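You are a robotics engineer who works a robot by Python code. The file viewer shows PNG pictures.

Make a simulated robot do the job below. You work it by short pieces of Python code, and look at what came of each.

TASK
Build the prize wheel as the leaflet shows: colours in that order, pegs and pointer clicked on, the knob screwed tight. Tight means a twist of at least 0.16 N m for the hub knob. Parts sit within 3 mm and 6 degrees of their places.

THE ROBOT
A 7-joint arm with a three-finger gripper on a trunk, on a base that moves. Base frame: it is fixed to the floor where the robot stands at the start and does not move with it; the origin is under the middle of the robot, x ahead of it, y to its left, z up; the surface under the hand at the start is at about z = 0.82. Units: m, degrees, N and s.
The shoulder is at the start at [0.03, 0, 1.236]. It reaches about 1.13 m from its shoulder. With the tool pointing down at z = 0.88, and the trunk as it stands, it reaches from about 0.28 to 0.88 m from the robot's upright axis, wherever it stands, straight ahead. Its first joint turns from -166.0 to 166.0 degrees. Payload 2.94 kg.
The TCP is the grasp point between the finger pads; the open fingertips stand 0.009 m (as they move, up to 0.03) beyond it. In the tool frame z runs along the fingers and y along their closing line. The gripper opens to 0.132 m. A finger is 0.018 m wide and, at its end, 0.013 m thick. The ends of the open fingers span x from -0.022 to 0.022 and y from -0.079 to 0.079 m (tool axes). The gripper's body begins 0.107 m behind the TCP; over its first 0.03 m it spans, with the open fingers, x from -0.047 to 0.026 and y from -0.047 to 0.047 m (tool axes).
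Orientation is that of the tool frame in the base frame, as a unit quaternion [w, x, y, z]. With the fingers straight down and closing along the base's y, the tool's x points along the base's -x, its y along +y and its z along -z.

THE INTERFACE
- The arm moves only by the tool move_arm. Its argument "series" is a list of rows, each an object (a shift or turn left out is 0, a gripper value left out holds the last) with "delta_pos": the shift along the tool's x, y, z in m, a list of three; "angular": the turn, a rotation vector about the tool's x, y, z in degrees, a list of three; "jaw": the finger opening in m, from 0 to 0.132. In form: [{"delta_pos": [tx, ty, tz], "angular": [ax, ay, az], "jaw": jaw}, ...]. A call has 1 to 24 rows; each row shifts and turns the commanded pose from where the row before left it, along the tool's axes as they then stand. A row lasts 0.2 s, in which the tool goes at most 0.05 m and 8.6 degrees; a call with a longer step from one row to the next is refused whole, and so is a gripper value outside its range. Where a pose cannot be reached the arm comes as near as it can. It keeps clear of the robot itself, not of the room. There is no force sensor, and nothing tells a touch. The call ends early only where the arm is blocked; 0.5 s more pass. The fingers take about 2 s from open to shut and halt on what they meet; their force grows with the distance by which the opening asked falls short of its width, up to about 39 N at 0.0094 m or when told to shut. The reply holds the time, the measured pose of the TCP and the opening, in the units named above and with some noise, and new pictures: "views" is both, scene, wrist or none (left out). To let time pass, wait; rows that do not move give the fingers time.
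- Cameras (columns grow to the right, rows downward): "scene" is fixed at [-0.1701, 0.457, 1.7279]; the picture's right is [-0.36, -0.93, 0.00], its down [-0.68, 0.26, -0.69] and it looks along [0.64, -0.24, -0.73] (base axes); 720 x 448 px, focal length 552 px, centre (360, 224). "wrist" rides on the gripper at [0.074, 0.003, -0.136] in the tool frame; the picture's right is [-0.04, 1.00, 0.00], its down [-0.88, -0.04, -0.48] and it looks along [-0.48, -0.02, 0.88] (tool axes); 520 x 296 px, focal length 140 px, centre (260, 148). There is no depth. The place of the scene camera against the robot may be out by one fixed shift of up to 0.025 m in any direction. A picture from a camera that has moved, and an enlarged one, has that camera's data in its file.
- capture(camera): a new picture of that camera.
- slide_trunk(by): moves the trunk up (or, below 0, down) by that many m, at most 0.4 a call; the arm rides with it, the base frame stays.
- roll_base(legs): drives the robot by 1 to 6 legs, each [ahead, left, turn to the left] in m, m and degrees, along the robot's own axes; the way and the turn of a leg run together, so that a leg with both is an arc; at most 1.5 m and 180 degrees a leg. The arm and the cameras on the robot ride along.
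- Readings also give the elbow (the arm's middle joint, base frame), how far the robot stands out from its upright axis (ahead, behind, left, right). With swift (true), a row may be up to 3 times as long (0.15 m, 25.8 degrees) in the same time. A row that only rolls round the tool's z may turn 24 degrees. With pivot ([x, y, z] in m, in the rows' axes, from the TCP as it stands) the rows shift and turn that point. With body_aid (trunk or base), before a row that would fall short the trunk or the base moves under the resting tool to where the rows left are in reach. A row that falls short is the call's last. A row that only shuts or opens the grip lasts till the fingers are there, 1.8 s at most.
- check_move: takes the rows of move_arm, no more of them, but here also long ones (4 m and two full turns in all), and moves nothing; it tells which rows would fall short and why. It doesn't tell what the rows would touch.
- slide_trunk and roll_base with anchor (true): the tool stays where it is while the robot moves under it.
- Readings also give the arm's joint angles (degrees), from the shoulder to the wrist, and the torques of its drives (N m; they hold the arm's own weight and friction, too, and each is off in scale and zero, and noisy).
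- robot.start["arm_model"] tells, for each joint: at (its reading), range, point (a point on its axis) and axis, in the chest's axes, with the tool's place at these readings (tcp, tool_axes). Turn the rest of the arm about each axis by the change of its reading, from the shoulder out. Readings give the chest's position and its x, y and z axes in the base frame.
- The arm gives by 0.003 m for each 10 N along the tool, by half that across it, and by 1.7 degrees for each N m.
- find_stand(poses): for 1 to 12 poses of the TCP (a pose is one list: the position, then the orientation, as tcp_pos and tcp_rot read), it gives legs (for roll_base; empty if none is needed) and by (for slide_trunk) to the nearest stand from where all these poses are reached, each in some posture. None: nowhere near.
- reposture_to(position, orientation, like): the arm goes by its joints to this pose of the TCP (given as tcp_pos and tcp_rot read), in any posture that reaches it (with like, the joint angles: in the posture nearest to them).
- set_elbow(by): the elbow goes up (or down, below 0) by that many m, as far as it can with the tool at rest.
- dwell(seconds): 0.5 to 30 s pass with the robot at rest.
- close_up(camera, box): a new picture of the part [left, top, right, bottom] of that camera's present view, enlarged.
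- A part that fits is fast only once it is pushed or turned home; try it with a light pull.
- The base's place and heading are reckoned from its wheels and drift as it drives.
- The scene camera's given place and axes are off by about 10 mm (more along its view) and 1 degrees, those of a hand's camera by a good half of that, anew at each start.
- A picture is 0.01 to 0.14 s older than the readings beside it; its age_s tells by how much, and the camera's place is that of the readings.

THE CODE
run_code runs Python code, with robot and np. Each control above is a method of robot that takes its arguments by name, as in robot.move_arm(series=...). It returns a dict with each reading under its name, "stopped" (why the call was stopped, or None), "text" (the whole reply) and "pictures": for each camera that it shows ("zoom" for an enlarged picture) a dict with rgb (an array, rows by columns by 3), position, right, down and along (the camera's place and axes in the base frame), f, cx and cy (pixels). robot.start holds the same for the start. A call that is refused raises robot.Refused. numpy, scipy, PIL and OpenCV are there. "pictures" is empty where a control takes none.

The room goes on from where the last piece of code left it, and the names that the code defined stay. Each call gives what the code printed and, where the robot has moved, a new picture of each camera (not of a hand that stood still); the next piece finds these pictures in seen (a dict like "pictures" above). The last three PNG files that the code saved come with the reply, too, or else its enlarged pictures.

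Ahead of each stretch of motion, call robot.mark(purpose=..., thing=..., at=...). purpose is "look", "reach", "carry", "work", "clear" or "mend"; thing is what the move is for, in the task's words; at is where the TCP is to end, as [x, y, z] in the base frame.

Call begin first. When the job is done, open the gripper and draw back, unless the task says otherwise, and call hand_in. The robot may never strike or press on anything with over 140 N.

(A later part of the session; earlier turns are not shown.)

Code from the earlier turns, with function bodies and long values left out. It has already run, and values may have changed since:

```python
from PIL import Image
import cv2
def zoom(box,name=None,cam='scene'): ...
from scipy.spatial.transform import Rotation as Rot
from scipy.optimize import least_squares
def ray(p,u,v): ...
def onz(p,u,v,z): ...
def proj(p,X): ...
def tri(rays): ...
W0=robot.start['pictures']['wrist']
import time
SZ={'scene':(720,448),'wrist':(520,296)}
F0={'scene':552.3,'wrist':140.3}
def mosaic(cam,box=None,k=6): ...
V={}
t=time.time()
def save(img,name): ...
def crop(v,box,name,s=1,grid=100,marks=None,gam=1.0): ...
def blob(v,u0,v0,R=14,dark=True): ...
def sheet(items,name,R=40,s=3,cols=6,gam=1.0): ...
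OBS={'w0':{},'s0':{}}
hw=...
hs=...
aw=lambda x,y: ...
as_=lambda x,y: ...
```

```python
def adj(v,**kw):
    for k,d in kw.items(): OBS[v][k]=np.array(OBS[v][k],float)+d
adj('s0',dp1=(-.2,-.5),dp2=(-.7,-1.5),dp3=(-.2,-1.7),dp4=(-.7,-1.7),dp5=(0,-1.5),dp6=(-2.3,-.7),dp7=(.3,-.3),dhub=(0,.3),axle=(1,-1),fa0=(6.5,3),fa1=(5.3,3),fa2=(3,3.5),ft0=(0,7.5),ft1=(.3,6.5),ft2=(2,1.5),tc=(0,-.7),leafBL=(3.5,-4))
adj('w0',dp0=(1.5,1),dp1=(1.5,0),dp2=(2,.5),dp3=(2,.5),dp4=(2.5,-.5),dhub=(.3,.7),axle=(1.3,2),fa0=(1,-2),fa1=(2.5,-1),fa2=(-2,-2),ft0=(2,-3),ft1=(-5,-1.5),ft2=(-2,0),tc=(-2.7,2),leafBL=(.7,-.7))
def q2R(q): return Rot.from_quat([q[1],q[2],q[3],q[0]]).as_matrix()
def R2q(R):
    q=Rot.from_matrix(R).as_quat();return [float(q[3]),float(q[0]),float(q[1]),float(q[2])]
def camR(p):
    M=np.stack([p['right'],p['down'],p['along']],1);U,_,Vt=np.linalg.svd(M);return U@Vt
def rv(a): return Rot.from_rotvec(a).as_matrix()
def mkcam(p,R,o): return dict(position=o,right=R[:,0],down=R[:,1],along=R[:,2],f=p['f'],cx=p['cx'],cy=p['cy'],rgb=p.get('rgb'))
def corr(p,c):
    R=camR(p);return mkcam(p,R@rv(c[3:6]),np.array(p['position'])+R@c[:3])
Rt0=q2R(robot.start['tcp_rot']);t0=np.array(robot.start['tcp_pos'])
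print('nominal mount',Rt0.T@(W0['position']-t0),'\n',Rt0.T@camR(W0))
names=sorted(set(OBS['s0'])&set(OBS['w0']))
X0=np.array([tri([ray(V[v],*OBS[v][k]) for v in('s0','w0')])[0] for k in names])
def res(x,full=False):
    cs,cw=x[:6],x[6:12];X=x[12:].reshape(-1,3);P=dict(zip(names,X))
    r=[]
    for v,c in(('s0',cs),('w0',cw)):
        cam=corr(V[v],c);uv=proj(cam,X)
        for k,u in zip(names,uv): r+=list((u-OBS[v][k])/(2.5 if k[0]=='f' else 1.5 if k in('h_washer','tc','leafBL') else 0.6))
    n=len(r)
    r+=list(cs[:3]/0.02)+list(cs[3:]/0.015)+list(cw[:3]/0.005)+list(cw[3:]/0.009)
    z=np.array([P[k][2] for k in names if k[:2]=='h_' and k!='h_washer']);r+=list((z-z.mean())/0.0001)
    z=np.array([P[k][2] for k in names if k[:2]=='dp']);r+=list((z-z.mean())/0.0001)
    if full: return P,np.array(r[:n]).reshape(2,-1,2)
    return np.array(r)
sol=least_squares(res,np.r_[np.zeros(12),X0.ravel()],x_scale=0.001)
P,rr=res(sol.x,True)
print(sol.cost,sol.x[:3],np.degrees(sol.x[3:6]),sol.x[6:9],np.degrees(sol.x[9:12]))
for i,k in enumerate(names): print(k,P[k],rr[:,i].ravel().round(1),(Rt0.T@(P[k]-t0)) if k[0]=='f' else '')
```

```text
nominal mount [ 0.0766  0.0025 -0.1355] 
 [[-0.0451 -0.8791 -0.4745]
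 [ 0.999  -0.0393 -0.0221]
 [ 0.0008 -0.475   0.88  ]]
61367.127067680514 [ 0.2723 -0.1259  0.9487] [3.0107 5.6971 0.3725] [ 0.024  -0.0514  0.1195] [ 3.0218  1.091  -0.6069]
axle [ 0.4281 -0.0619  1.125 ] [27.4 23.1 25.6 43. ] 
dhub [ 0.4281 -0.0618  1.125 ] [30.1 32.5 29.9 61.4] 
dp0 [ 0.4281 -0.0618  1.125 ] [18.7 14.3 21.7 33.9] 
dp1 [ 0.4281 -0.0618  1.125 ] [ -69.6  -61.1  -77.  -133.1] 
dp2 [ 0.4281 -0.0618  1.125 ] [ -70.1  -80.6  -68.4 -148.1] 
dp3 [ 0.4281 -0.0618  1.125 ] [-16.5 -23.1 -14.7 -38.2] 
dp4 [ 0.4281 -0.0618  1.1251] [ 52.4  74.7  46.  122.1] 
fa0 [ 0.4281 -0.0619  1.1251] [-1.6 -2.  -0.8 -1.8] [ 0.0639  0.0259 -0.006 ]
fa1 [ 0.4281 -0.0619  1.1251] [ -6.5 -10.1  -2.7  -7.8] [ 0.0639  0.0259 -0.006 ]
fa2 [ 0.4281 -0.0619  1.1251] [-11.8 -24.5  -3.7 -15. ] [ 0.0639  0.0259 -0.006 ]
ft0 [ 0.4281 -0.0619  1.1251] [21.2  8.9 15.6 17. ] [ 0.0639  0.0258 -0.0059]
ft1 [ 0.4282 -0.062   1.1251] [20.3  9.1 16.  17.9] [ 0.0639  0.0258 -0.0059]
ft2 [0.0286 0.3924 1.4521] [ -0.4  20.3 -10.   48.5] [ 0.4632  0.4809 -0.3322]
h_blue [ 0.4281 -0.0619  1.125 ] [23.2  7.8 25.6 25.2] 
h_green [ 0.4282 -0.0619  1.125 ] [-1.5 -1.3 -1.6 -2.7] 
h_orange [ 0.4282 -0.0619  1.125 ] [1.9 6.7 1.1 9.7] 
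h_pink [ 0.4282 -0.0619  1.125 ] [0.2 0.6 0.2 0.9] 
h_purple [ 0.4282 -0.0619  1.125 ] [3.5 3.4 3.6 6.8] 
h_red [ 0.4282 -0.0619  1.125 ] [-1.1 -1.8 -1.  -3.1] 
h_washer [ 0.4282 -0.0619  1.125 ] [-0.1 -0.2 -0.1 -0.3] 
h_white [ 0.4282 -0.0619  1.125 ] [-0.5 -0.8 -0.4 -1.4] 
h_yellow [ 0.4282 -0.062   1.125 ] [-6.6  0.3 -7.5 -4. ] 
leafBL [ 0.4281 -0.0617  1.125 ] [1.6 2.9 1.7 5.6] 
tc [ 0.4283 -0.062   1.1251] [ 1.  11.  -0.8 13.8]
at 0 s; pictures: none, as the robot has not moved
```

```python
for k,X in zip(names,X0): print(k,X)
B0=np.linalg.norm(V['s0']['position']-V['w0']['position'])
def dist(uv,cam,k1,fs):
    n=(uv-[cam['cx'],cam['cy']])/cam['f'];r2=(n**2).sum(-1,keepdims=True)
    return n*(1+k1*r2)*cam['f']*(1+fs)+[cam['cx'],cam['cy']]
def res(x,full=False,free=(0,0,0,0),wp=1):
    cs,cw=x[:6],x[6:12];I=x[12:16];X=x[16:].reshape(-1,3);P=dict(zip(names,X))
    r=[];cams=[]
    for v,c,ii in(('s0',cs,I[:2]),('w0',cw,I[2:])):
        cam=corr(V[v],c);uv=dist(proj(cam,X),cam,*ii);cams.append(cam)
        for k,u in zip(names,uv): r+=list((u-OBS[v][k])/(2.5 if k[0]=='f' else 1.5 if k in('h_washer','tc','leafBL') else 0.6))
    n=len(r)
    r+=list(cs[:3]/0.02)+list(cs[3:]/0.015)+list(cw[:3]/0.005)+list(cw[3:]/0.009)
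    r+=[(np.linalg.norm(cams[0]['position']-cams[1]['position'])-B0)/0.0005]
    r+=[I[i]/(0.1 if free[i] else 1e-6) for i in range(4)]
    z=np.array([P[k][2] for k in names if k[:2]=='h_' and k!='h_washer']);r+=list((z-z.mean())/0.0001*wp)
    z=np.array([P[k][2] for k in names if k[:2]=='dp']);r+=list((z-z.mean())/0.0001*wp)
    if full: return P,np.array(r[:n]).reshape(2,-1,2)
    return np.array(r)
for free,wp in(((0,0,0,0),0),((0,1,0,1),1),((1,1,1,1),1)):
    sol=least_squares(res,np.r_[np.zeros(16),X0.ravel()],x_scale=0.001,kwargs=dict(free=free,wp=wp),loss='soft_l1')
    P,rr=res(sol.x,True)
    print(free,sol.cost,sol.x[:3],np.degrees(sol.x[3:6]),sol.x[6:9],np.degrees(sol.x[9:12]),sol.x[12:16])
    for i,k in enumerate(names): print('  ',k,P[k],rr[:,i].ravel().round(1),(Rt0.T@(P[k]-t0)) if k[0]=='f' else '')
```

```text
axle [0.5016 0.0466 0.8745]
dhub [0.4042 0.4139 0.828 ]
dp0 [0.3357 0.342  0.7239]
dp1 [0.4361 0.2817 0.7781]
dp2 [0.4966 0.2991 0.853 ]
dp3 [0.5055 0.3794 0.8881]
dp4 [0.4573 0.4717 0.8926]
fa0 [0.4831 0.0008 1.1082]
fa1 [0.4833 0.0027 1.1377]
fa2 [0.4829 0.0046 1.1677]
ft0 [ 0.5176 -0.1972  1.0848]
ft1 [ 0.5046 -0.1835  1.1311]
ft2 [ 0.402  -0.0722  1.2536]
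h_blue [ 0.5977 -0.3018  0.747 ]
h_green [ 0.8799 -0.3815  0.6625]
h_orange [ 1.1382 -0.3251  0.7435]
h_pink [ 0.996  -0.064   0.7586]
h_purple [ 0.7574 -0.1843  0.7299]
h_red [ 0.9708 -0.2533  0.7165]
h_washer [ 0.9202 -0.0391  0.7594]
h_white [ 0.9099 -0.1337  0.7419]
h_yellow [ 0.6854 -0.5277  0.7883]
leafBL [0.5826 0.6678 0.7969]
tc [ 1.2275 -0.4442  0.779 ]
(0, 0, 0, 0) 1126.4647128104818 [ 0.0074 -0.0047 -0.0037] [0.7911 0.6233 0.2157] [ 0.0004 -0.0001  0.0004] [ 0.1463  0.1232 -0.076 ] [-0.  0. -0. -0.]
   axle [0.4937 0.0341 0.9097] [ 1.3  0.8  0.9 15.3] 
   dhub [0.4092 0.3934 0.8488] [ 0.7  0.8  0.6 38.8] 
   dp0 [0.3264 0.3178 0.7539] [ -0.9  -0.6  -1.1 -78.9] 
   dp1 [0.3813 0.2512 0.8138] [  -1.    -0.7   -0.9 -360.7] 
   dp2 [0.448  0.2722 0.8776] [  -0.8   -0.9   -0.6 -316.9] 
   dp3 [0.4917 0.3553 0.9093] [ -0.6  -1.   -0.4 -73.1] 
   dp4 [0.4838 0.4567 0.9098] [  0.5   1.    0.4 210. ] 
   fa0 [ 0.4721 -0.0128  1.1334] [0.8 1.5 0.2 0.6] [ 0.0199  0.0748 -0.0144]
   fa1 [ 0.4725 -0.012   1.16  ] [0.5 1.3 0.1 0.4] [ 0.0195  0.0756 -0.041 ]
   fa2 [ 0.4729 -0.0112  1.1864] [0.2 0.7 0.  0.2] [ 0.0192  0.0765 -0.0674]
   ft0 [ 0.4878 -0.1762  1.1307] [ 1.4 -0.1  0.4  0.1] [ 0.0045 -0.0886 -0.0117]
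   ft1 [ 0.4886 -0.1767  1.1571] [ 0.6 -0.2  0.2 -0. ] [ 0.0038 -0.0891 -0.0381]
   ft2 [ 0.4821 -0.1699  1.1912] [ 0.1 -2.4  0.1 -0.3] [ 0.0103 -0.0823 -0.0722]
   h_blue [ 0.5676 -0.28    0.8142] [0.6 0.1 0.7 0.3] 
   h_green [ 0.7489 -0.2997  0.8217] [-0.9 -0.6 -1.1 -6.5] 
   h_orange [ 1.0295 -0.2883  0.8342] [ 0.   0.3 -0.1  0.5] 
   h_pink [ 0.9328 -0.0646  0.8238] [0.2 0.8 0.  3.1] 
   h_purple [ 0.6971 -0.1659  0.819 ] [-0.3 -0.3 -0.4 -0.7] 
   h_red [ 0.8649 -0.2175  0.8252] [-0.3 -0.7 -0.2 -2.4] 
   h_washer [ 0.8641 -0.042   0.8235] [0.2 0.5 0.1 1.1] 
   h_white [ 0.8384 -0.1235  0.8228] [0.1 0.2 0.1 0.3] 
   h_yellow [ 0.6855 -0.5405  0.799 ] [ 0.3 -0.3  0.5 -0.1] 
   leafBL [0.5838 0.6413 0.8194] [ 0.3  0.7  0.3 13.7] 
   tc [ 1.1527 -0.4175  0.8393] [-0.3  1.1 -0.8  1.9] 
(0, 1, 0, 1) 1634.9245146145383 [-0.3094 -0.1388  0.155 ] [-30.3014   8.1207  -6.2494] [-0.0006 -0.0019 -0.001 ] [36.3363 -5.8453 -0.4525] [-0.     -0.6041  0.     -0.4717]
   axle [0.1416 0.1827 0.8301] [ 0.9  0.6  0.8 33.2] 
   dhub [-0.0223  0.8942  0.8423] [ 0.6  0.7  0.6 52.9] 
   dp0 [-0.2489  0.7659  0.8274] [ 1.  -0.  14.4 -0. ] 
   dp1 [-0.122   0.6421  0.8275] [  -1.6   -0.5  -15.6 -290.5] 
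   dp2 [0.0523 0.6766 0.8275] [  -3.2   -0.7  -38.3 -288.7] 
   dp3 [0.1649 0.8322 0.8274] [  0.8  -0.7   1.3 -92.5] 
   dp4 [0.1619 1.0157 0.8275] [ -0.6   0.6  -1.  189.7] 
   fa0 [0.3786 0.058  1.0967] [-0.4 -0.5 -0.1 -0.3] [0.1132 0.1458 0.0225]
   fa1 [0.4099 0.0557 1.1228] [-0.3 -0.6 -0.1 -0.3] [ 0.0819  0.1434 -0.0037]
   fa2 [0.4388 0.053  1.1476] [0.1 0.1 0.  0. ] [ 0.0531  0.1407 -0.0285]
   ft0 [ 0.3962 -0.3104  1.0955] [ 2.5 -0.2  0.6  0.2] [ 0.0963 -0.2226  0.0237]
   ft1 [ 0.4304 -0.3099  1.1206] [-1.4  0.5 -0.5 -0.1] [ 0.0621 -0.2222 -0.0015]
   ft2 [ 0.4744 -0.3511  1.1279] [-0.   0.3 -0.   0.1] [ 0.0183 -0.2635 -0.0089]
   h_blue [ 0.1019 -0.9131  0.3914] [  0.    0.7  -0.2 101.2] 
   h_green [ 0.5315 -0.8395  0.3914] [ -1.3  -0.3 -19.  -22.6] 
   h_orange [ 1.1091 -0.6186  0.3914] [ 0.6  1.1  0.5 43. ] 
   h_pink [ 0.8927 -0.0367  0.3914] [ 0.9 -0.5 61.  -0.3] 
   h_purple [ 0.4185 -0.451   0.3914] [ -0.6   1.1 -43.    1.3] 
   h_red [ 0.7765 -0.5052  0.3914] [ -1.5  -0.5  -4.6 -22.7] 
   h_washer [ 0.7924 -0.0338  0.3387] [-0.2 -0.9 -0.1 -4.5] 
   h_white [ 0.7178 -0.2464  0.3914] [  0.3  -2.    1.  -21.8] 
   h_yellow [ 0.3268 -1.6859  0.3914] [ 0.9 -0.3 55.8  0.3] 
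   leafBL [0.2272 1.4375 0.6243] [0.3 0.6 0.3 2.5] 
   tc [ 1.2351 -0.8605  0.3896] [-0.2 53.8 -0.6  1.4] 
(1, 1, 1, 1) 1577.6426060192857 [-0.3069 -0.1391  0.1528] [-32.9494   4.0616  -4.8925] [-0.0006 -0.0019 -0.001 ] [37.0881 -3.8287 -0.3778] [-0.0557 -0.6338  0.0004 -0.4826]
   axle [0.1145 0.2332 0.796 ] [ 0.8  0.6  0.8 54.5] 
   dhub [-0.0765  1.0133  0.8487] [ 0.6  0.7  0.5 54.6] 
   dp0 [-0.3354  0.8714  0.8284] [ 0.7 -0.   1.5 -0.1] 
   dp1 [-0.1789  0.7288  0.8285] [  -1.5   -0.5  -14.1 -285.5] 
   dp2 [0.0141 0.7664 0.8285] [  -2.5   -0.7  -33.  -283.3] 
   dp3 [0.1353 0.9422 0.8284] [  0.3  -0.7   0.5 -84.1] 
   dp4 [0.1286 1.163  0.8285] [ -0.2   0.7  -0.4 201.2] 
   fa0 [0.3714 0.088  1.0807] [0.4 0.7 0.1 0.4] [0.1203 0.1759 0.0386]
   fa1 [0.4072 0.085  1.1092] [-0.4 -0.8 -0.1 -0.3] [0.0845 0.1728 0.01  ]
   fa2 [0.441  0.0807 1.1371] [-0.4 -2.2 -0.1 -0.4] [ 0.0508  0.1684 -0.018 ]
   ft0 [ 0.394  -0.327   1.0748] [ 5.7 -0.2  0.6  0.3] [ 0.0984 -0.2392  0.0444]
   ft1 [ 0.4311 -0.3164  1.1082] [-0.5  0.2 -0.2 -0.1] [ 0.0614 -0.2287  0.011 ]
   ft2 [ 0.4856 -0.3935  1.0964] [-0.4  3.4 -0.2  0.3] [ 0.0071 -0.3059  0.0226]
   h_blue [ 0.0485 -1.0303  0.2206] [  0.9   0.3   1.9 107.3] 
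   h_green [ 0.5524 -0.9271  0.2206] [ -1.4  -0.3  -9.9 -20.2] 
   h_orange [ 1.2358 -0.6752  0.2206] [ 0.9  0.9  0.9 47.5] 
   h_pink [ 0.9865 -0.0038  0.2206] [ 0.8 -0.5 46.8 -0.3] 
   h_purple [ 0.4221 -0.4811  0.2206] [ -0.5   1.6 -38.1   7.6] 
   h_red [ 0.8409 -0.5416  0.2206] [ -0.2  -1.1  -0.  -22.9] 
   h_washer [0.8521 0.0166 0.189 ] [-0.3 -0.9 -0.1 -4.5] 
   h_white [ 0.7737 -0.2432  0.2206] [ -0.7  -0.6  -0.9 -21.5] 
   h_yellow [ 0.308  -1.9897  0.2206] [ 0.2 -0.1  0.2  0.1] 
   leafBL [0.1935 1.8522 0.5391] [ 0.4  0.8  0.3 16.2] 
   tc [ 1.3666 -0.9481  0.222 ] [-0.2 60.4 -0.4  1.2]
at 0 s; pictures: none, as the robot has not moved
```

```python
o=dict(OBS['w0'])
for i in range(5): OBS['w0'].pop('dp%d'%i)
for i in range(5): OBS['w0']['dp%d'%(i+1)]=o['dp%d'%i]
names=sorted(set(OBS['s0'])&set(OBS['w0']))
X0=np.array([tri([ray(V[v],*OBS[v][k]) for v in('s0','w0')])[0] if k[0]!='f' else np.array([0.48,0 if k[1]=='a' else -0.17,1.15]) for k in names])
for free,wp in(((0,0,0,0),0),((0,0,0,0),1),((1,1,1,1),1)):
    sol=least_squares(res,np.r_[np.zeros(16),X0.ravel()],x_scale=0.001,kwargs=dict(free=free,wp=wp),loss='soft_l1')
    P,rr=res(sol.x,True)
    print(free,sol.cost,sol.x[:3],np.degrees(sol.x[3:6]),sol.x[6:9],np.degrees(sol.x[9:12]),sol.x[12:16])
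    for i,k in enumerate(names): print('  ',k,P[k],rr[:,i].ravel().round(1),(Rt0.T@(P[k]-t0)) if k[0]=='f' else '')
```

```text
(0, 0, 0, 0) 2.687961660904622 [ 0.0147 -0.0035 -0.0058] [ 0.7265  0.3555 -0.4079] [0.0007 0.0001 0.0005] [0.1194 0.0606 0.18  ] [ 0. -0. -0.  0.]
   axle [0.4908 0.0333 0.9111] [0.2 0.1 0.1 0.2] 
   dhub [0.4033 0.3908 0.8477] [-0.3 -0.3 -0.2 -0.5] 
   dp1 [0.3589 0.2542 0.8426] [-0.2 -0.2 -0.2 -0.3] 
   dp2 [0.4684 0.2628 0.8417] [0.2 0.2 0.2 0.3] 
   dp3 [0.5398 0.3463 0.8409] [0.1 0.2 0.1 0.3] 
   dp4 [0.5309 0.456  0.8408] [0.2 0.3 0.2 0.6] 
   dp5 [0.4472 0.5272 0.8413] [0.  0.1 0.  0.1] 
   fa0 [ 0.4719 -0.0136  1.1347] [-0. -0. -0. -0.] [ 0.0201  0.0741 -0.0157]
   fa1 [ 0.4723 -0.0128  1.1612] [-0.  -0.1 -0.  -0. ] [ 0.0197  0.0748 -0.0422]
   fa2 [ 0.4727 -0.012   1.1873] [-0.1 -0.4 -0.  -0.1] [ 0.0194  0.0756 -0.0683]
   ft0 [ 0.4851 -0.1729  1.135 ] [ 0.4 -0.1  0.2  0. ] [ 0.0072 -0.0853 -0.016 ]
   ft1 [ 0.4849 -0.1724  1.1617] [-0.6  0.3 -0.2  0. ] [ 0.0074 -0.0848 -0.0427]
   ft2 [ 0.4832 -0.1715  1.19  ] [ 0.  -0.2  0.  -0.1] [ 0.0092 -0.0838 -0.071 ]
   h_blue [ 0.5652 -0.2775  0.8197] [0.2 0.  0.2 0.1] 
   h_green [ 0.7544 -0.3025  0.8179] [0.1 0.1 0.1 0.1] 
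   h_orange [ 1.0559 -0.2994  0.8155] [ 0. -0.  0. -0.] 
   h_pink [ 0.9409 -0.0658  0.8158] [-0.  -0.2 -0.  -0.3] 
   h_purple [ 0.6982 -0.1665  0.818 ] [-0. -0. -0. -0.] 
   h_red [ 0.8753 -0.2216  0.8165] [-0.  -0.1 -0.  -0.2] 
   h_washer [ 0.8695 -0.0429  0.8175] [-0.  -0.1 -0.  -0.1] 
   h_white [ 0.8445 -0.1252  0.8167] [-0.  -0.1 -0.  -0.2] 
   h_yellow [ 0.6714 -0.5198  0.82  ] [-0.2  0.1 -0.3  0.1] 
   leafBL [0.5773 0.6412 0.8149] [-0.2 -0.3 -0.2 -0.6] 
   tc [ 1.2067 -0.445   0.8058] [-0.   0.1 -0.1  0.1] 
(0, 0, 0, 0) 3.3970838703754493 [ 0.0166  0.0011 -0.0053] [ 1.115   0.182  -0.1982] [0.0007 0.0004 0.0004] [-0.3288  0.1669  0.2623] [ 0. -0. -0. -0.]
   axle [0.4937 0.0339 0.9122] [0.1 0.1 0.1 0.1] 
   dhub [0.4069 0.3916 0.8488] [-0.2 -0.3 -0.2 -0.4] 
   dp1 [0.3625 0.255  0.843 ] [-0.2 -0.2 -0.2 -0.3] 
   dp2 [0.472  0.2635 0.843 ] [0.2 0.2 0.1 0.3] 
   dp3 [0.5434 0.347  0.843 ] [0.2 0.1 0.3 0.3] 
   dp4 [0.5345 0.4567 0.843 ] [0.2 0.3 0.2 0.6] 
   dp5 [0.4509 0.528  0.843 ] [ 0.   0.2 -0.   0.2] 
   fa0 [ 0.473  -0.0134  1.1355] [-0.1 -0.1 -0.  -0. ] [ 0.019   0.0743 -0.0165]
   fa1 [ 0.4732 -0.0127  1.162 ] [-0.1 -0.1 -0.  -0.1] [ 0.0188  0.0749 -0.043 ]
   fa2 [ 0.4734 -0.012   1.1882] [-0.2 -0.4 -0.  -0.1] [ 0.0187  0.0757 -0.0691]
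   ft0 [ 0.4863 -0.1729  1.1354] [ 0.4 -0.1  0.2  0. ] [ 0.006  -0.0853 -0.0164]
   ft1 [ 0.486  -0.1725  1.1621] [-0.6  0.3 -0.2  0. ] [ 0.0064 -0.0849 -0.043 ]
   ft2 [ 0.4841 -0.1717  1.1903] [ 0.  -0.2  0.  -0.1] [ 0.0083 -0.0841 -0.0713]
   h_blue [ 0.5688 -0.2769  0.8205] [0.1 0.1 0.1 0.2] 
   h_green [ 0.7579 -0.3018  0.8205] [0. 0. 0. 0.] 
   h_orange [ 1.0593 -0.2988  0.8205] [-0.1  0.  -0.1 -0. ] 
   h_pink [ 0.9443 -0.0651  0.8205] [-0.  -0.2  0.1 -0.3] 
   h_purple [ 0.7016 -0.1657  0.8205] [ 0.  -0.1  0.  -0.2] 
   h_red [ 0.8784 -0.2208  0.8205] [ 0.  -0.2  0.1 -0.2] 
   h_washer [ 0.8731 -0.0422  0.8215] [-0.  -0.1 -0.  -0.1] 
   h_white [ 0.8478 -0.1245  0.8205] [-0.  -0.2  0.  -0.2] 
   h_yellow [ 0.6755 -0.52    0.8205] [-0.1  0.4 -0.2  0.4] 
   leafBL [0.5812 0.642  0.8179] [-0.2 -0.3 -0.1 -0.6] 
   tc [ 1.2095 -0.4442  0.8121] [-0.   0.1 -0.1  0.1] 
(1, 1, 1, 1) 2.9843132217084465 [ 0.015   0.0001 -0.005 ] [ 0.9925  0.193  -0.2075] [0.0006 0.0003 0.0004] [-0.1725  0.2275  0.2845] [ 0.012  -0.0074  0.0012 -0.0061]
   axle [0.4922 0.035  0.9119] [0.  0.  0.  0.1] 
   dhub [0.4051 0.3946 0.8482] [-0.2 -0.2 -0.2 -0.4] 
   dp1 [0.3603 0.2574 0.8425] [-0.2 -0.2 -0.2 -0.3] 
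   dp2 [0.4702 0.2661 0.8425] [0.1 0.2 0.1 0.3] 
   dp3 [0.542  0.3501 0.8425] [0.2 0.  0.2 0.2] 
   dp4 [0.5331 0.4602 0.8425] [0.2 0.3 0.2 0.5] 
   dp5 [0.4494 0.5314 0.8425] [0.1 0.2 0.  0.2] 
   fa0 [ 0.4725 -0.0129  1.1356] [0. 0. 0. 0.] [ 0.0195  0.0747 -0.0166]
   fa1 [ 0.4729 -0.0123  1.1621] [0.  0.1 0.  0. ] [ 0.0191  0.0753 -0.043 ]
   fa2 [ 0.4732 -0.0116  1.1882] [-0.1 -0.2 -0.  -0.1] [ 0.0189  0.076  -0.0691]
   ft0 [ 0.4857 -0.1728  1.1356] [ 0.5 -0.1  0.2  0. ] [ 0.0066 -0.0852 -0.0166]
   ft1 [ 0.4852 -0.1722  1.1625] [-0.6  0.3 -0.2  0. ] [ 0.0071 -0.0846 -0.0435]
   ft2 [ 0.4834 -0.1713  1.1907] [ 0.  -0.1  0.  -0. ] [ 0.009  -0.0836 -0.0717]
   h_blue [ 0.5672 -0.2773  0.8198] [0.2 0.  0.2 0.1] 
   h_green [ 0.757  -0.3023  0.8198] [-0.  -0.  -0.1 -0. ] 
   h_orange [ 1.0597 -0.2992  0.8198] [-0.1  0.2 -0.2  0.2] 
   h_pink [ 0.9445 -0.0643  0.8198] [ 0.  -0.2  0.1 -0.3] 
   h_purple [ 0.7005 -0.1656  0.8198] [-0.1 -0.2 -0.1 -0.3] 
   h_red [ 0.8781 -0.2209  0.8198] [-0.  -0.1 -0.  -0.2] 
   h_washer [ 0.8729 -0.0413  0.8208] [-0.  -0.1 -0.  -0.1] 
   h_white [ 0.8475 -0.1241  0.8198] [-0.1 -0.2 -0.  -0.3] 
   h_yellow [ 0.6741 -0.5212  0.8198] [0.1 0.2 0.1 0.3] 
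   leafBL [0.5799 0.6456 0.8176] [-0.2 -0.4 -0.2 -0.7] 
   tc [ 1.2111 -0.4456  0.8107] [-0.1  0.2 -0.2  0.3]
at 0 s; pictures: none, as the robot has not moved
```

```python
sol=least_squares(res,np.r_[np.zeros(16),X0.ravel()],x_scale=0.001,kwargs=dict(free=(0,0,0,0),wp=1),loss='soft_l1')
P,rr=res(sol.x,True);CS=sol.x[:6].copy();CW=sol.x[6:12].copy()
crop('w0',[1900,600,3120,1776],'a.png',0.9,gam=0.8)
crop('s0',[180,500,1900,2688],'b.png',0.55,gam=0.7)
crop('w0',[0,0,3120,1776],'c.png',0.45)
```

```text
at 0 s; pictures: a.png, b.png, c.png
```

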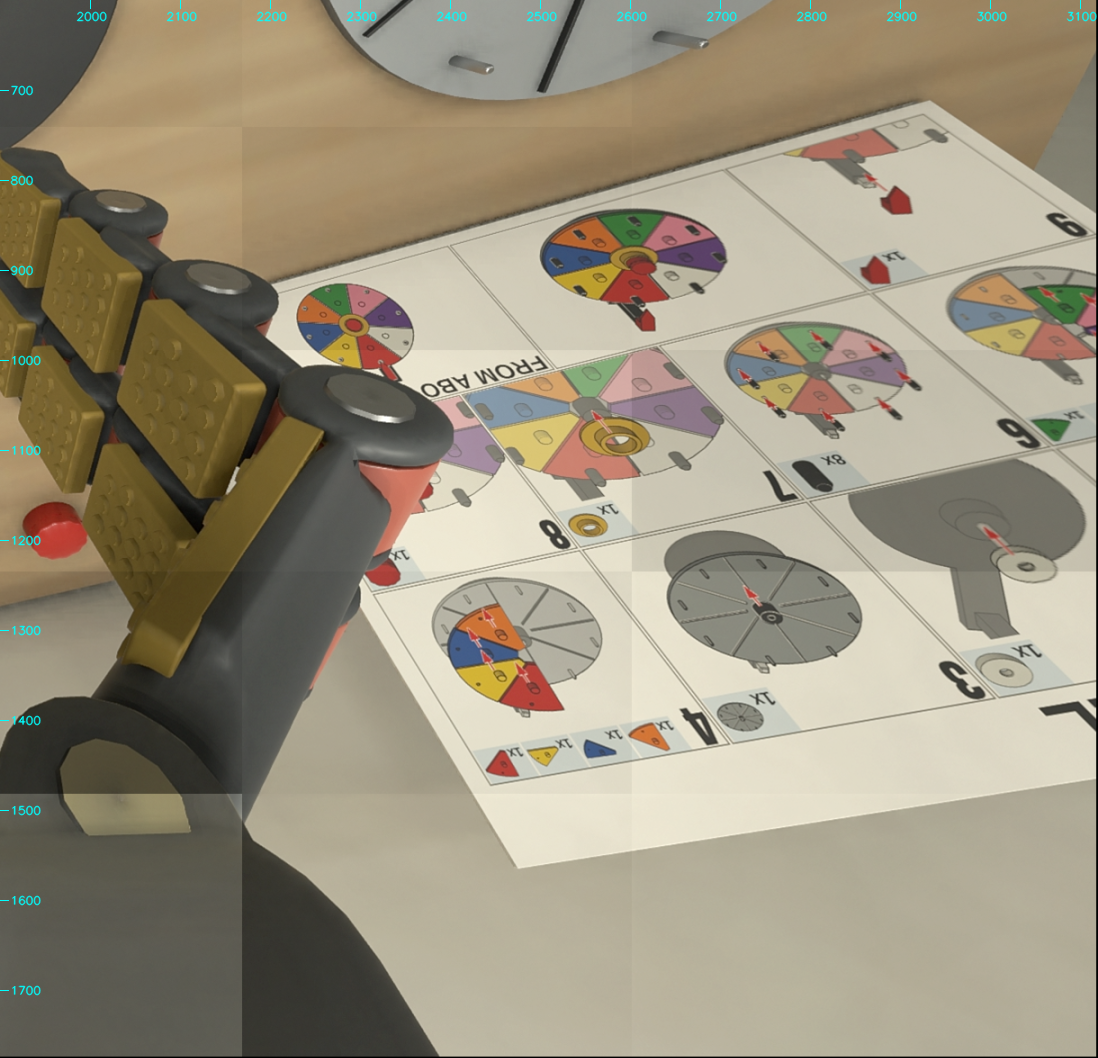

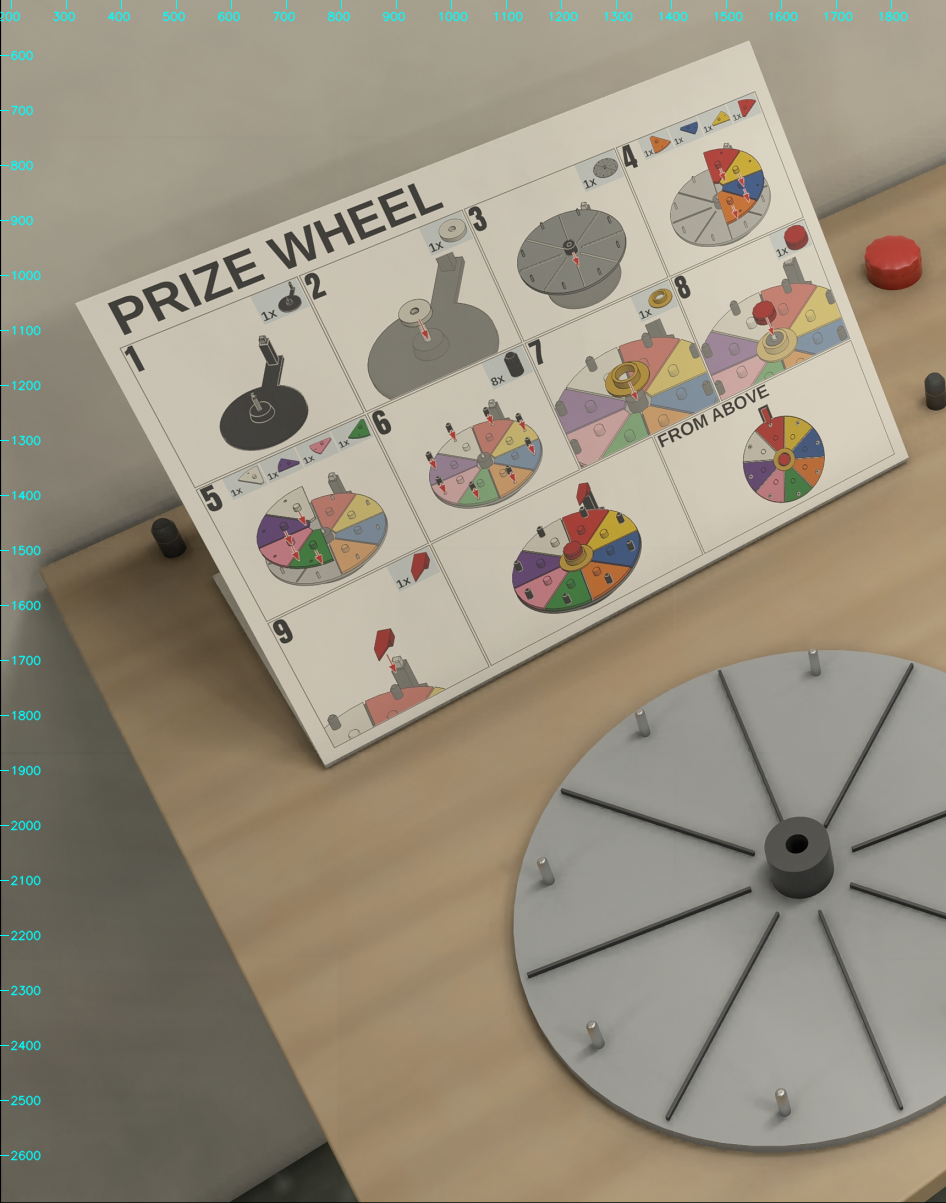

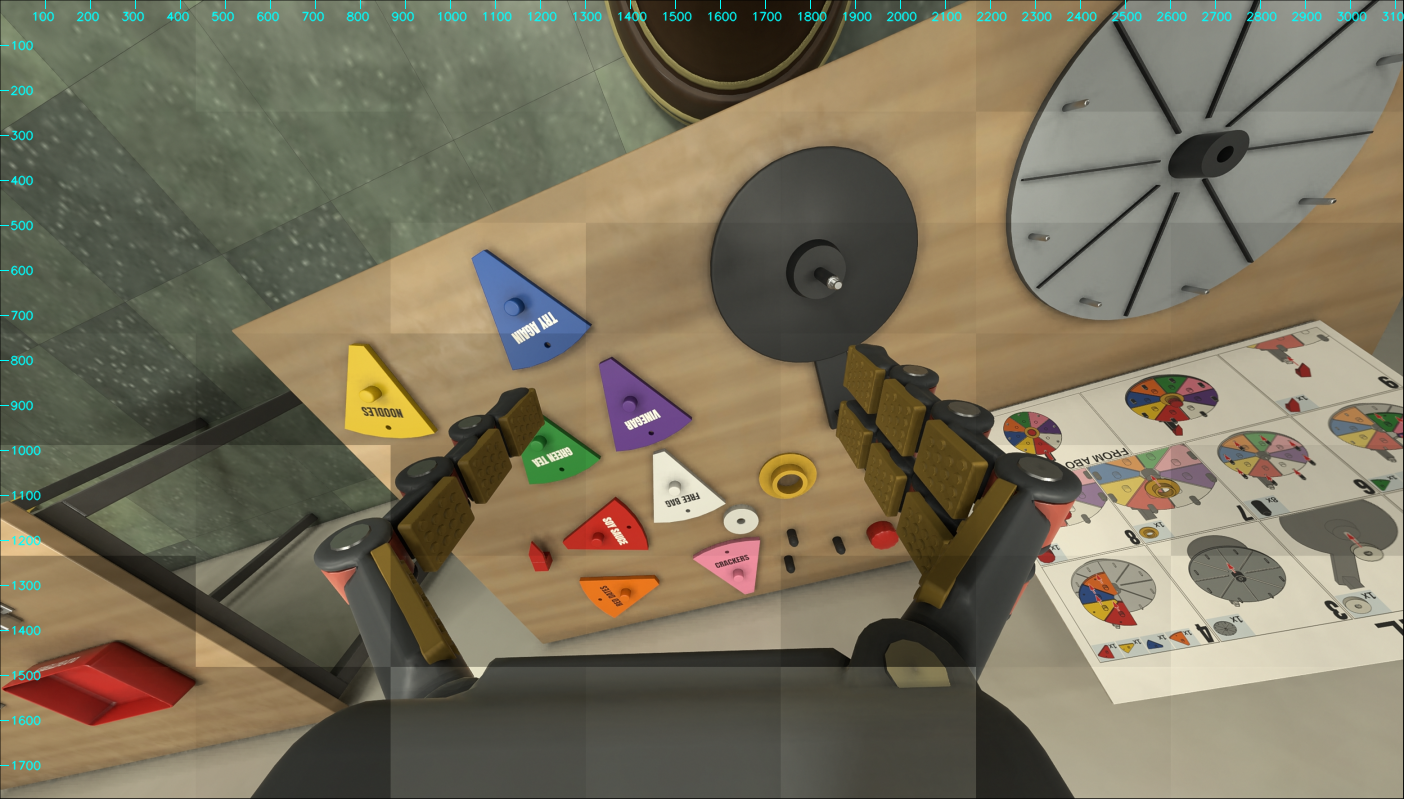

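```python
za=zoom([600,0,720,74.6],'a.png')
crop('w0',[0,1150,600,1776],'b.png',1.5)
cS=corr(V['s0'],CS);cWc=corr(V['w0'],CW)
zt=0.8125
b_=lambda x,y:(180+x/0.55,500+y/0.55)
T={'backleft':onz(cS,*b_(40,569),zt),'left2':onz(cS,*b_(358,1200),zt),'backright':onz(cS,*OBS['s0']['tc'],zt),'frontright':onz(cWc,*aw(80,375),zt),'front':onz(cWc,*aw(890,0),zt),
 'peg7':onz(cS,*b_(173,547),zt),'leafBL':onz(cS,*OBS['s0']['leafBL'],zt+.005),'leafBR':onz(cS,*b_(908,459),zt+.005),'foot':onz(cS,*b_(213,576),zt+.003),
 'leafTR':tri([ray(cS,*b_(749,41)),ray(cWc,1900+517/.9,600+867/.9)])[0]}
for k,xy in dict(pA=(150,541),pB=(222,499),pC=(272,533),pD=(190,347),pE=(308,341),pF=(277,288),knob=(100,387),collar=(392,443),post=(360,565)).items(): T[k]=onz(cS,*as_(*xy),zt)
T['ptr']=onz(cWc,*aw(562,730),zt+.01)
a=np.arctan2(*(T['backleft']-T['backright'])[1::-1]);print('back edge dir',np.degrees(a))
lft=np.array([np.cos(a),np.sin(a),0]);nrm=np.array([np.sin(a),-np.cos(a),0])
for k,X in {**T,**P}.items(): print(k,X,'n,l: %.3f %.3f  r %.3f'%(X@nrm,X@lft,np.hypot(*X[:2])))
```

```text
back edge dir 107.41390195819228
backleft [0.8164 0.8079 0.8125] n,l: 1.021 0.527  r 1.149
left2 [0.305  0.6491 0.8125] n,l: 0.485 0.528  r 0.717
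backright [ 1.209  -0.4439  0.8125] n,l: 1.021 -0.785  r 1.288
frontright [ 0.536  -0.6554  0.8125] n,l: 0.315 -0.786  r 0.847
front [ 0.3352 -0.0331  0.8125] n,l: 0.310 -0.132  r 0.337
peg7 [0.8062 0.7246 0.8125] n,l: 0.986 0.450  r 1.084
leafBL [0.5812 0.642  0.8179] n,l: 0.747 0.439  r 0.866
leafBR [0.7077 0.2377 0.8175] n,l: 0.746 0.015  r 0.746
foot [0.7664 0.6997 0.8155] n,l: 0.941 0.438  r 1.038
leafTR [0.8541 0.2826 1.0801] n,l: 0.900 0.014  r 0.900
pA [0.7609 0.201  0.8125] n,l: 0.786 -0.036  r 0.787
pB [0.7817 0.147  0.8125] n,l: 0.790 -0.094  r 0.795
pC [0.7413 0.128  0.8125] n,l: 0.746 -0.100  r 0.752
pD [0.9344 0.1181 0.8125] n,l: 0.927 -0.167  r 0.942
pE [0.9125 0.0406 0.8125] n,l: 0.883 -0.234  r 0.913
pF [0.976  0.0402 0.8125] n,l: 0.943 -0.254  r 0.977
knob [0.9149 0.1876 0.8125] n,l: 0.929 -0.095  r 0.934
collar [0.794  0.0264 0.8125] n,l: 0.766 -0.212  r 0.794
post [0.6956 0.0872 0.8125] n,l: 0.690 -0.125  r 0.701
ptr [ 0.944  -0.3777  0.8225] n,l: 0.788 -0.643  r 1.017
axle [0.4937 0.0339 0.9122] n,l: 0.481 -0.115  r 0.495
dhub [0.4069 0.3916 0.8488] n,l: 0.505 0.252  r 0.565
dp1 [0.3625 0.255  0.843 ] n,l: 0.422 0.135  r 0.443
dp2 [0.472  0.2635 0.843 ] n,l: 0.529 0.110  r 0.541
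dp3 [0.5434 0.347  0.843 ] n,l: 0.622 0.168  r 0.645
dp4 [0.5345 0.4567 0.843 ] n,l: 0.647 0.276  r 0.703
dp5 [0.4509 0.528  0.843 ] n,l: 0.588 0.369  r 0.694
fa0 [ 0.473  -0.0134  1.1355] n,l: 0.447 -0.154  r 0.473
fa1 [ 0.4732 -0.0127  1.162 ] n,l: 0.448 -0.154  r 0.473
fa2 [ 0.4734 -0.012   1.1882] n,l: 0.448 -0.153  r 0.474
ft0 [ 0.4863 -0.1729  1.1354] n,l: 0.412 -0.310  r 0.516
ft1 [ 0.486  -0.1725  1.1621] n,l: 0.412 -0.310  r 0.516
ft2 [ 0.4841 -0.1717  1.1903] n,l: 0.411 -0.309  r 0.514
h_blue [ 0.5688 -0.2769  0.8205] n,l: 0.460 -0.434  r 0.633
h_green [ 0.7579 -0.3018  0.8205] n,l: 0.633 -0.515  r 0.816
h_orange [ 1.0593 -0.2988  0.8205] n,l: 0.921 -0.602  r 1.101
h_pink [ 0.9443 -0.0651  0.8205] n,l: 0.882 -0.345  r 0.947
h_purple [ 0.7016 -0.1657  0.8205] n,l: 0.620 -0.368  r 0.721
h_red [ 0.8784 -0.2208  0.8205] n,l: 0.772 -0.474  r 0.906
h_washer [ 0.8731 -0.0422  0.8215] n,l: 0.820 -0.302  r 0.874
h_white [ 0.8478 -0.1245  0.8205] n,l: 0.772 -0.373  r 0.857
h_yellow [ 0.6755 -0.52    0.8205] n,l: 0.489 -0.698  r 0.852
tc [ 1.2095 -0.4442  0.8121] n,l: 1.021 -0.786  r 1.289
at 0 s; pictures: a.png, b.png
```

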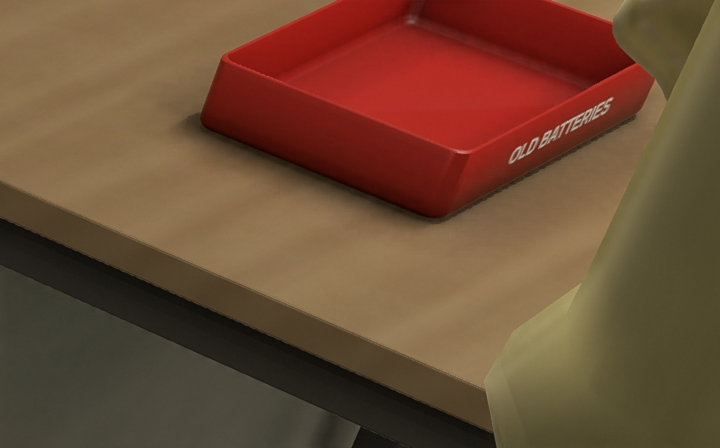

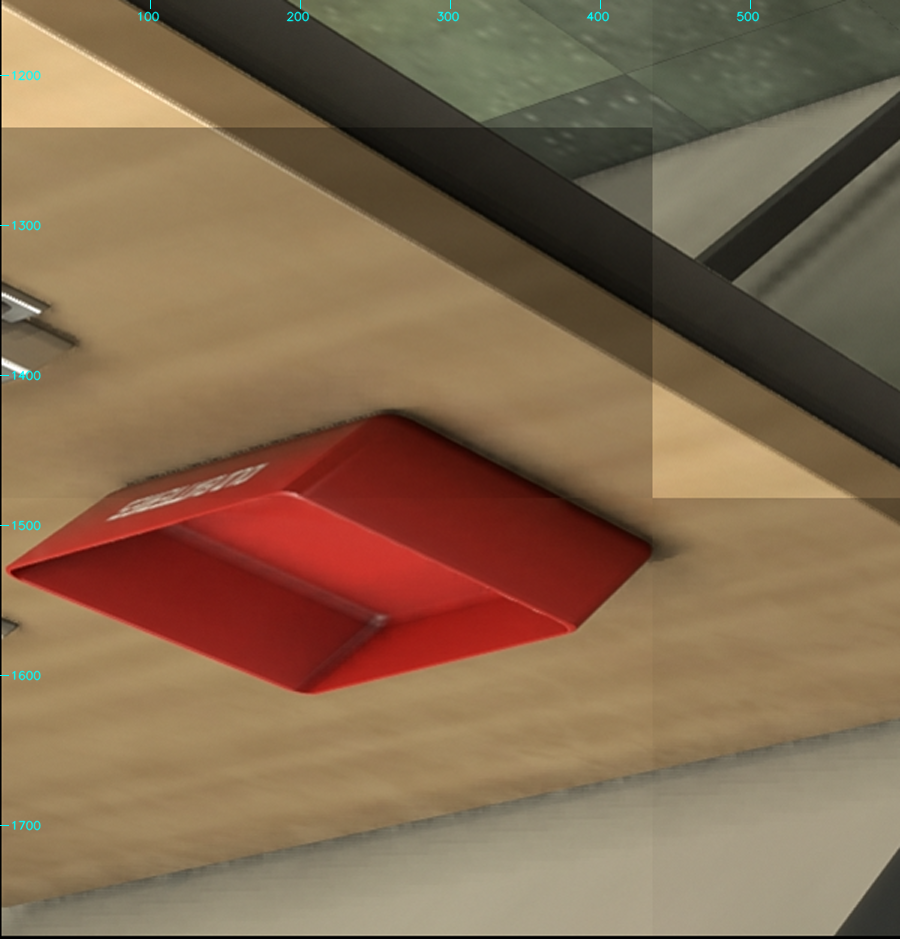

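```python
V['s0r']=mosaic('scene',[420,0,720,448],k=3)
crop('s0r',[1260,0,2160,1344],'a.png',0.8,gam=0.7)
def ortho(cam,z,nr=(0.2,1.1),lr=(-0.85,0.6),ppm=900):
    n=np.arange(nr[1],nr[0],-1/ppm);l=np.arange(lr[1],lr[0],-1/ppm)
    X=n[:,None,None]*nrm+l[None,:,None]*lft+np.array([0,0,z])
    uv=proj(cam,X).astype(np.float32)-0.5
    return cv2.remap(cam['rgb'],uv[...,0],uv[...,1],cv2.INTER_LINEAR)
save(ortho(cS,zt),'b.png');save(ortho(cWc,zt),'c.png')
down=lambda yaw:R2q(rv([0,0,np.radians(yaw)])@np.diag([-1.,1,-1]))
print(robot.find_stand(poses=[[0.873,-0.042,0.84]+down(0),[1.02,-0.26,0.84]+down(0),[0.944,-0.378,0.84]+down(0),[0.976,0.04,0.84]+down(0),[0.915,0.188,0.84]+down(0),[0.407,0.39,0.85]+down(0),[0.36,-0.01,0.9]+down(0),[0.63,-0.52,0.84]+down(0)]))
```

```text
{'stopped': None, 'text': 'legs: [[0.3, -0.3, 0.0], [0.0, 0.0, 15.0]]\nby: 0.1', 'legs': [[0.3, -0.3, 0.0], [0.0, 0.0, 15.0]], 'by': 0.1, 'pictures': {}}
at 0 s; pictures: scene, wrist, a.png, b.png, c.png
```

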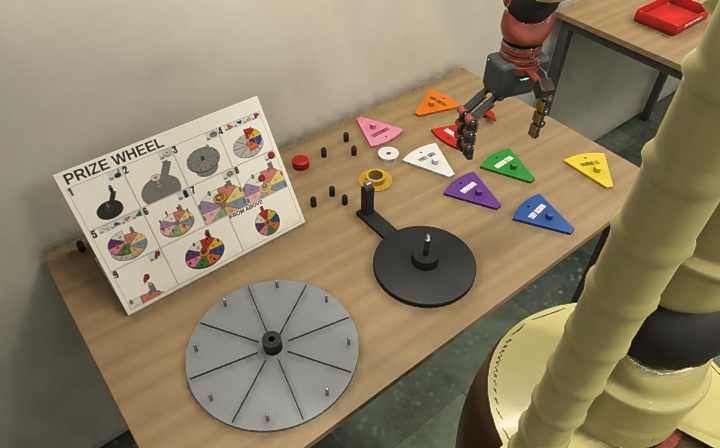

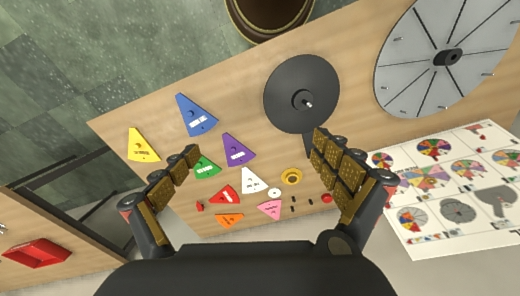

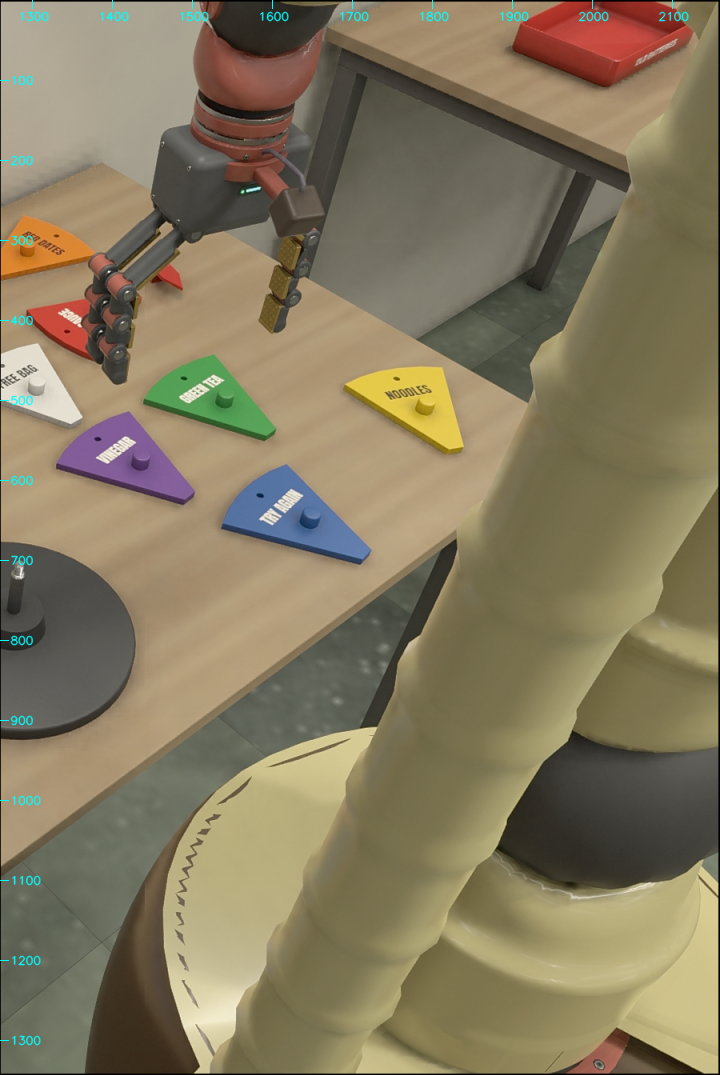

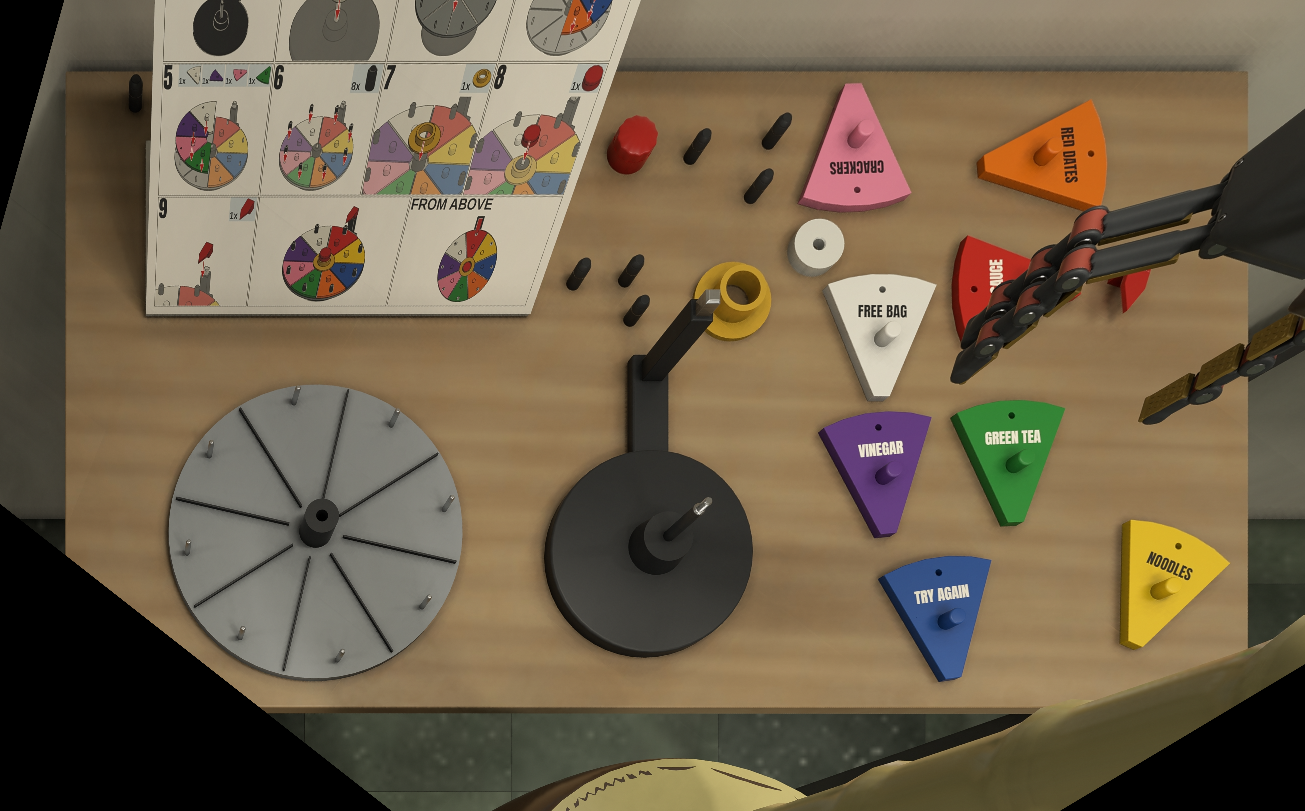

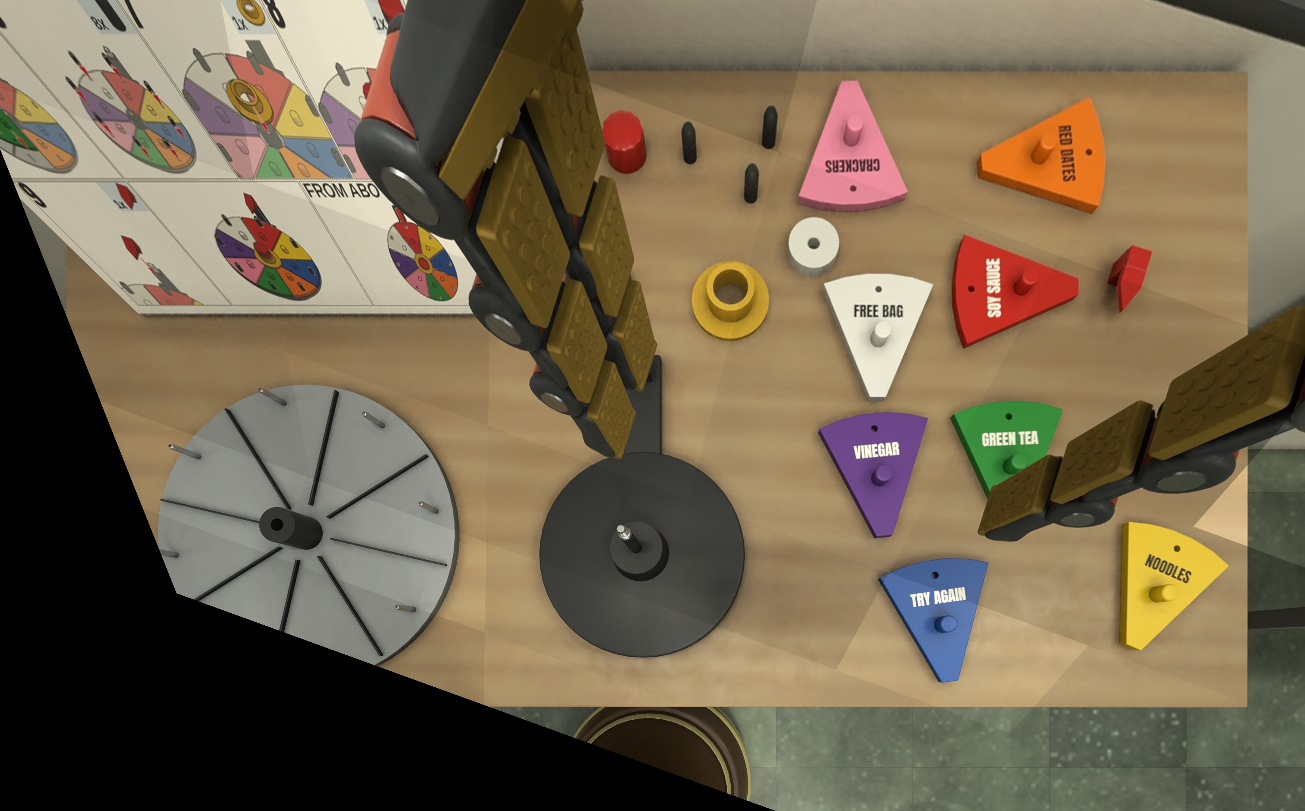

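```python
crop('w0',[1250,0,2050,400],'a.png',1.6,gam=0.7,grid=50)
def fitring(cam,uvs,c=(0.002,0.001)):
    def f(x): return [np.hypot(*(onz(cam,*u,x[0])[:2]-c))-x[1] for u in uvs]
    s=least_squares(f,[0.5,0.2]);return s.x,np.abs(s.fun).max()
cSr=corr(V['s0r'],CS)
r_=lambda x,y:(1260+x/.8,y/.8)
print('chest top',fitring(cSr,[r_(372,727),r_(290,741),r_(215,795),r_(175,860),r_(163,920),r_(172,1000),r_(195,1070)]))
for zz in (0.9,0.95,1.0,1.05):
    print(zz,[np.round(onz(cSr,*u,zz)[:2],3).tolist() for u in [r_(372,727),r_(290,741),r_(215,795),r_(175,860),r_(163,920),r_(172,1000),r_(195,1070),r_(130,900),r_(100,980),r_(85,1070)]])
```

```text
chest top (array([1.0524, 0.1774]), np.float64(0.0022956647616199366))
0.9 [[0.251, -0.151], [0.262, -0.084], [0.24, -0.005], [0.203, 0.051], [0.165, 0.083], [0.112, 0.106], [0.067, 0.116], [0.186, 0.096], [0.141, 0.144], [0.091, 0.181]]
0.95 [[0.225, -0.115], [0.235, -0.053], [0.214, 0.022], [0.18, 0.075], [0.144, 0.104], [0.095, 0.127], [0.052, 0.136], [0.164, 0.117], [0.122, 0.162], [0.075, 0.197]]
1.0 [[0.199, -0.08], [0.209, -0.021], [0.189, 0.049], [0.157, 0.098], [0.123, 0.126], [0.077, 0.147], [0.037, 0.156], [0.142, 0.138], [0.103, 0.18], [0.059, 0.213]]
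1.05 [[0.173, -0.044], [0.182, 0.011], [0.164, 0.076], [0.134, 0.122], [0.102, 0.148], [0.06, 0.167], [0.022, 0.175], [0.12, 0.159], [0.083, 0.198], [0.042, 0.229]]
at 0 s; pictures: a.png
```

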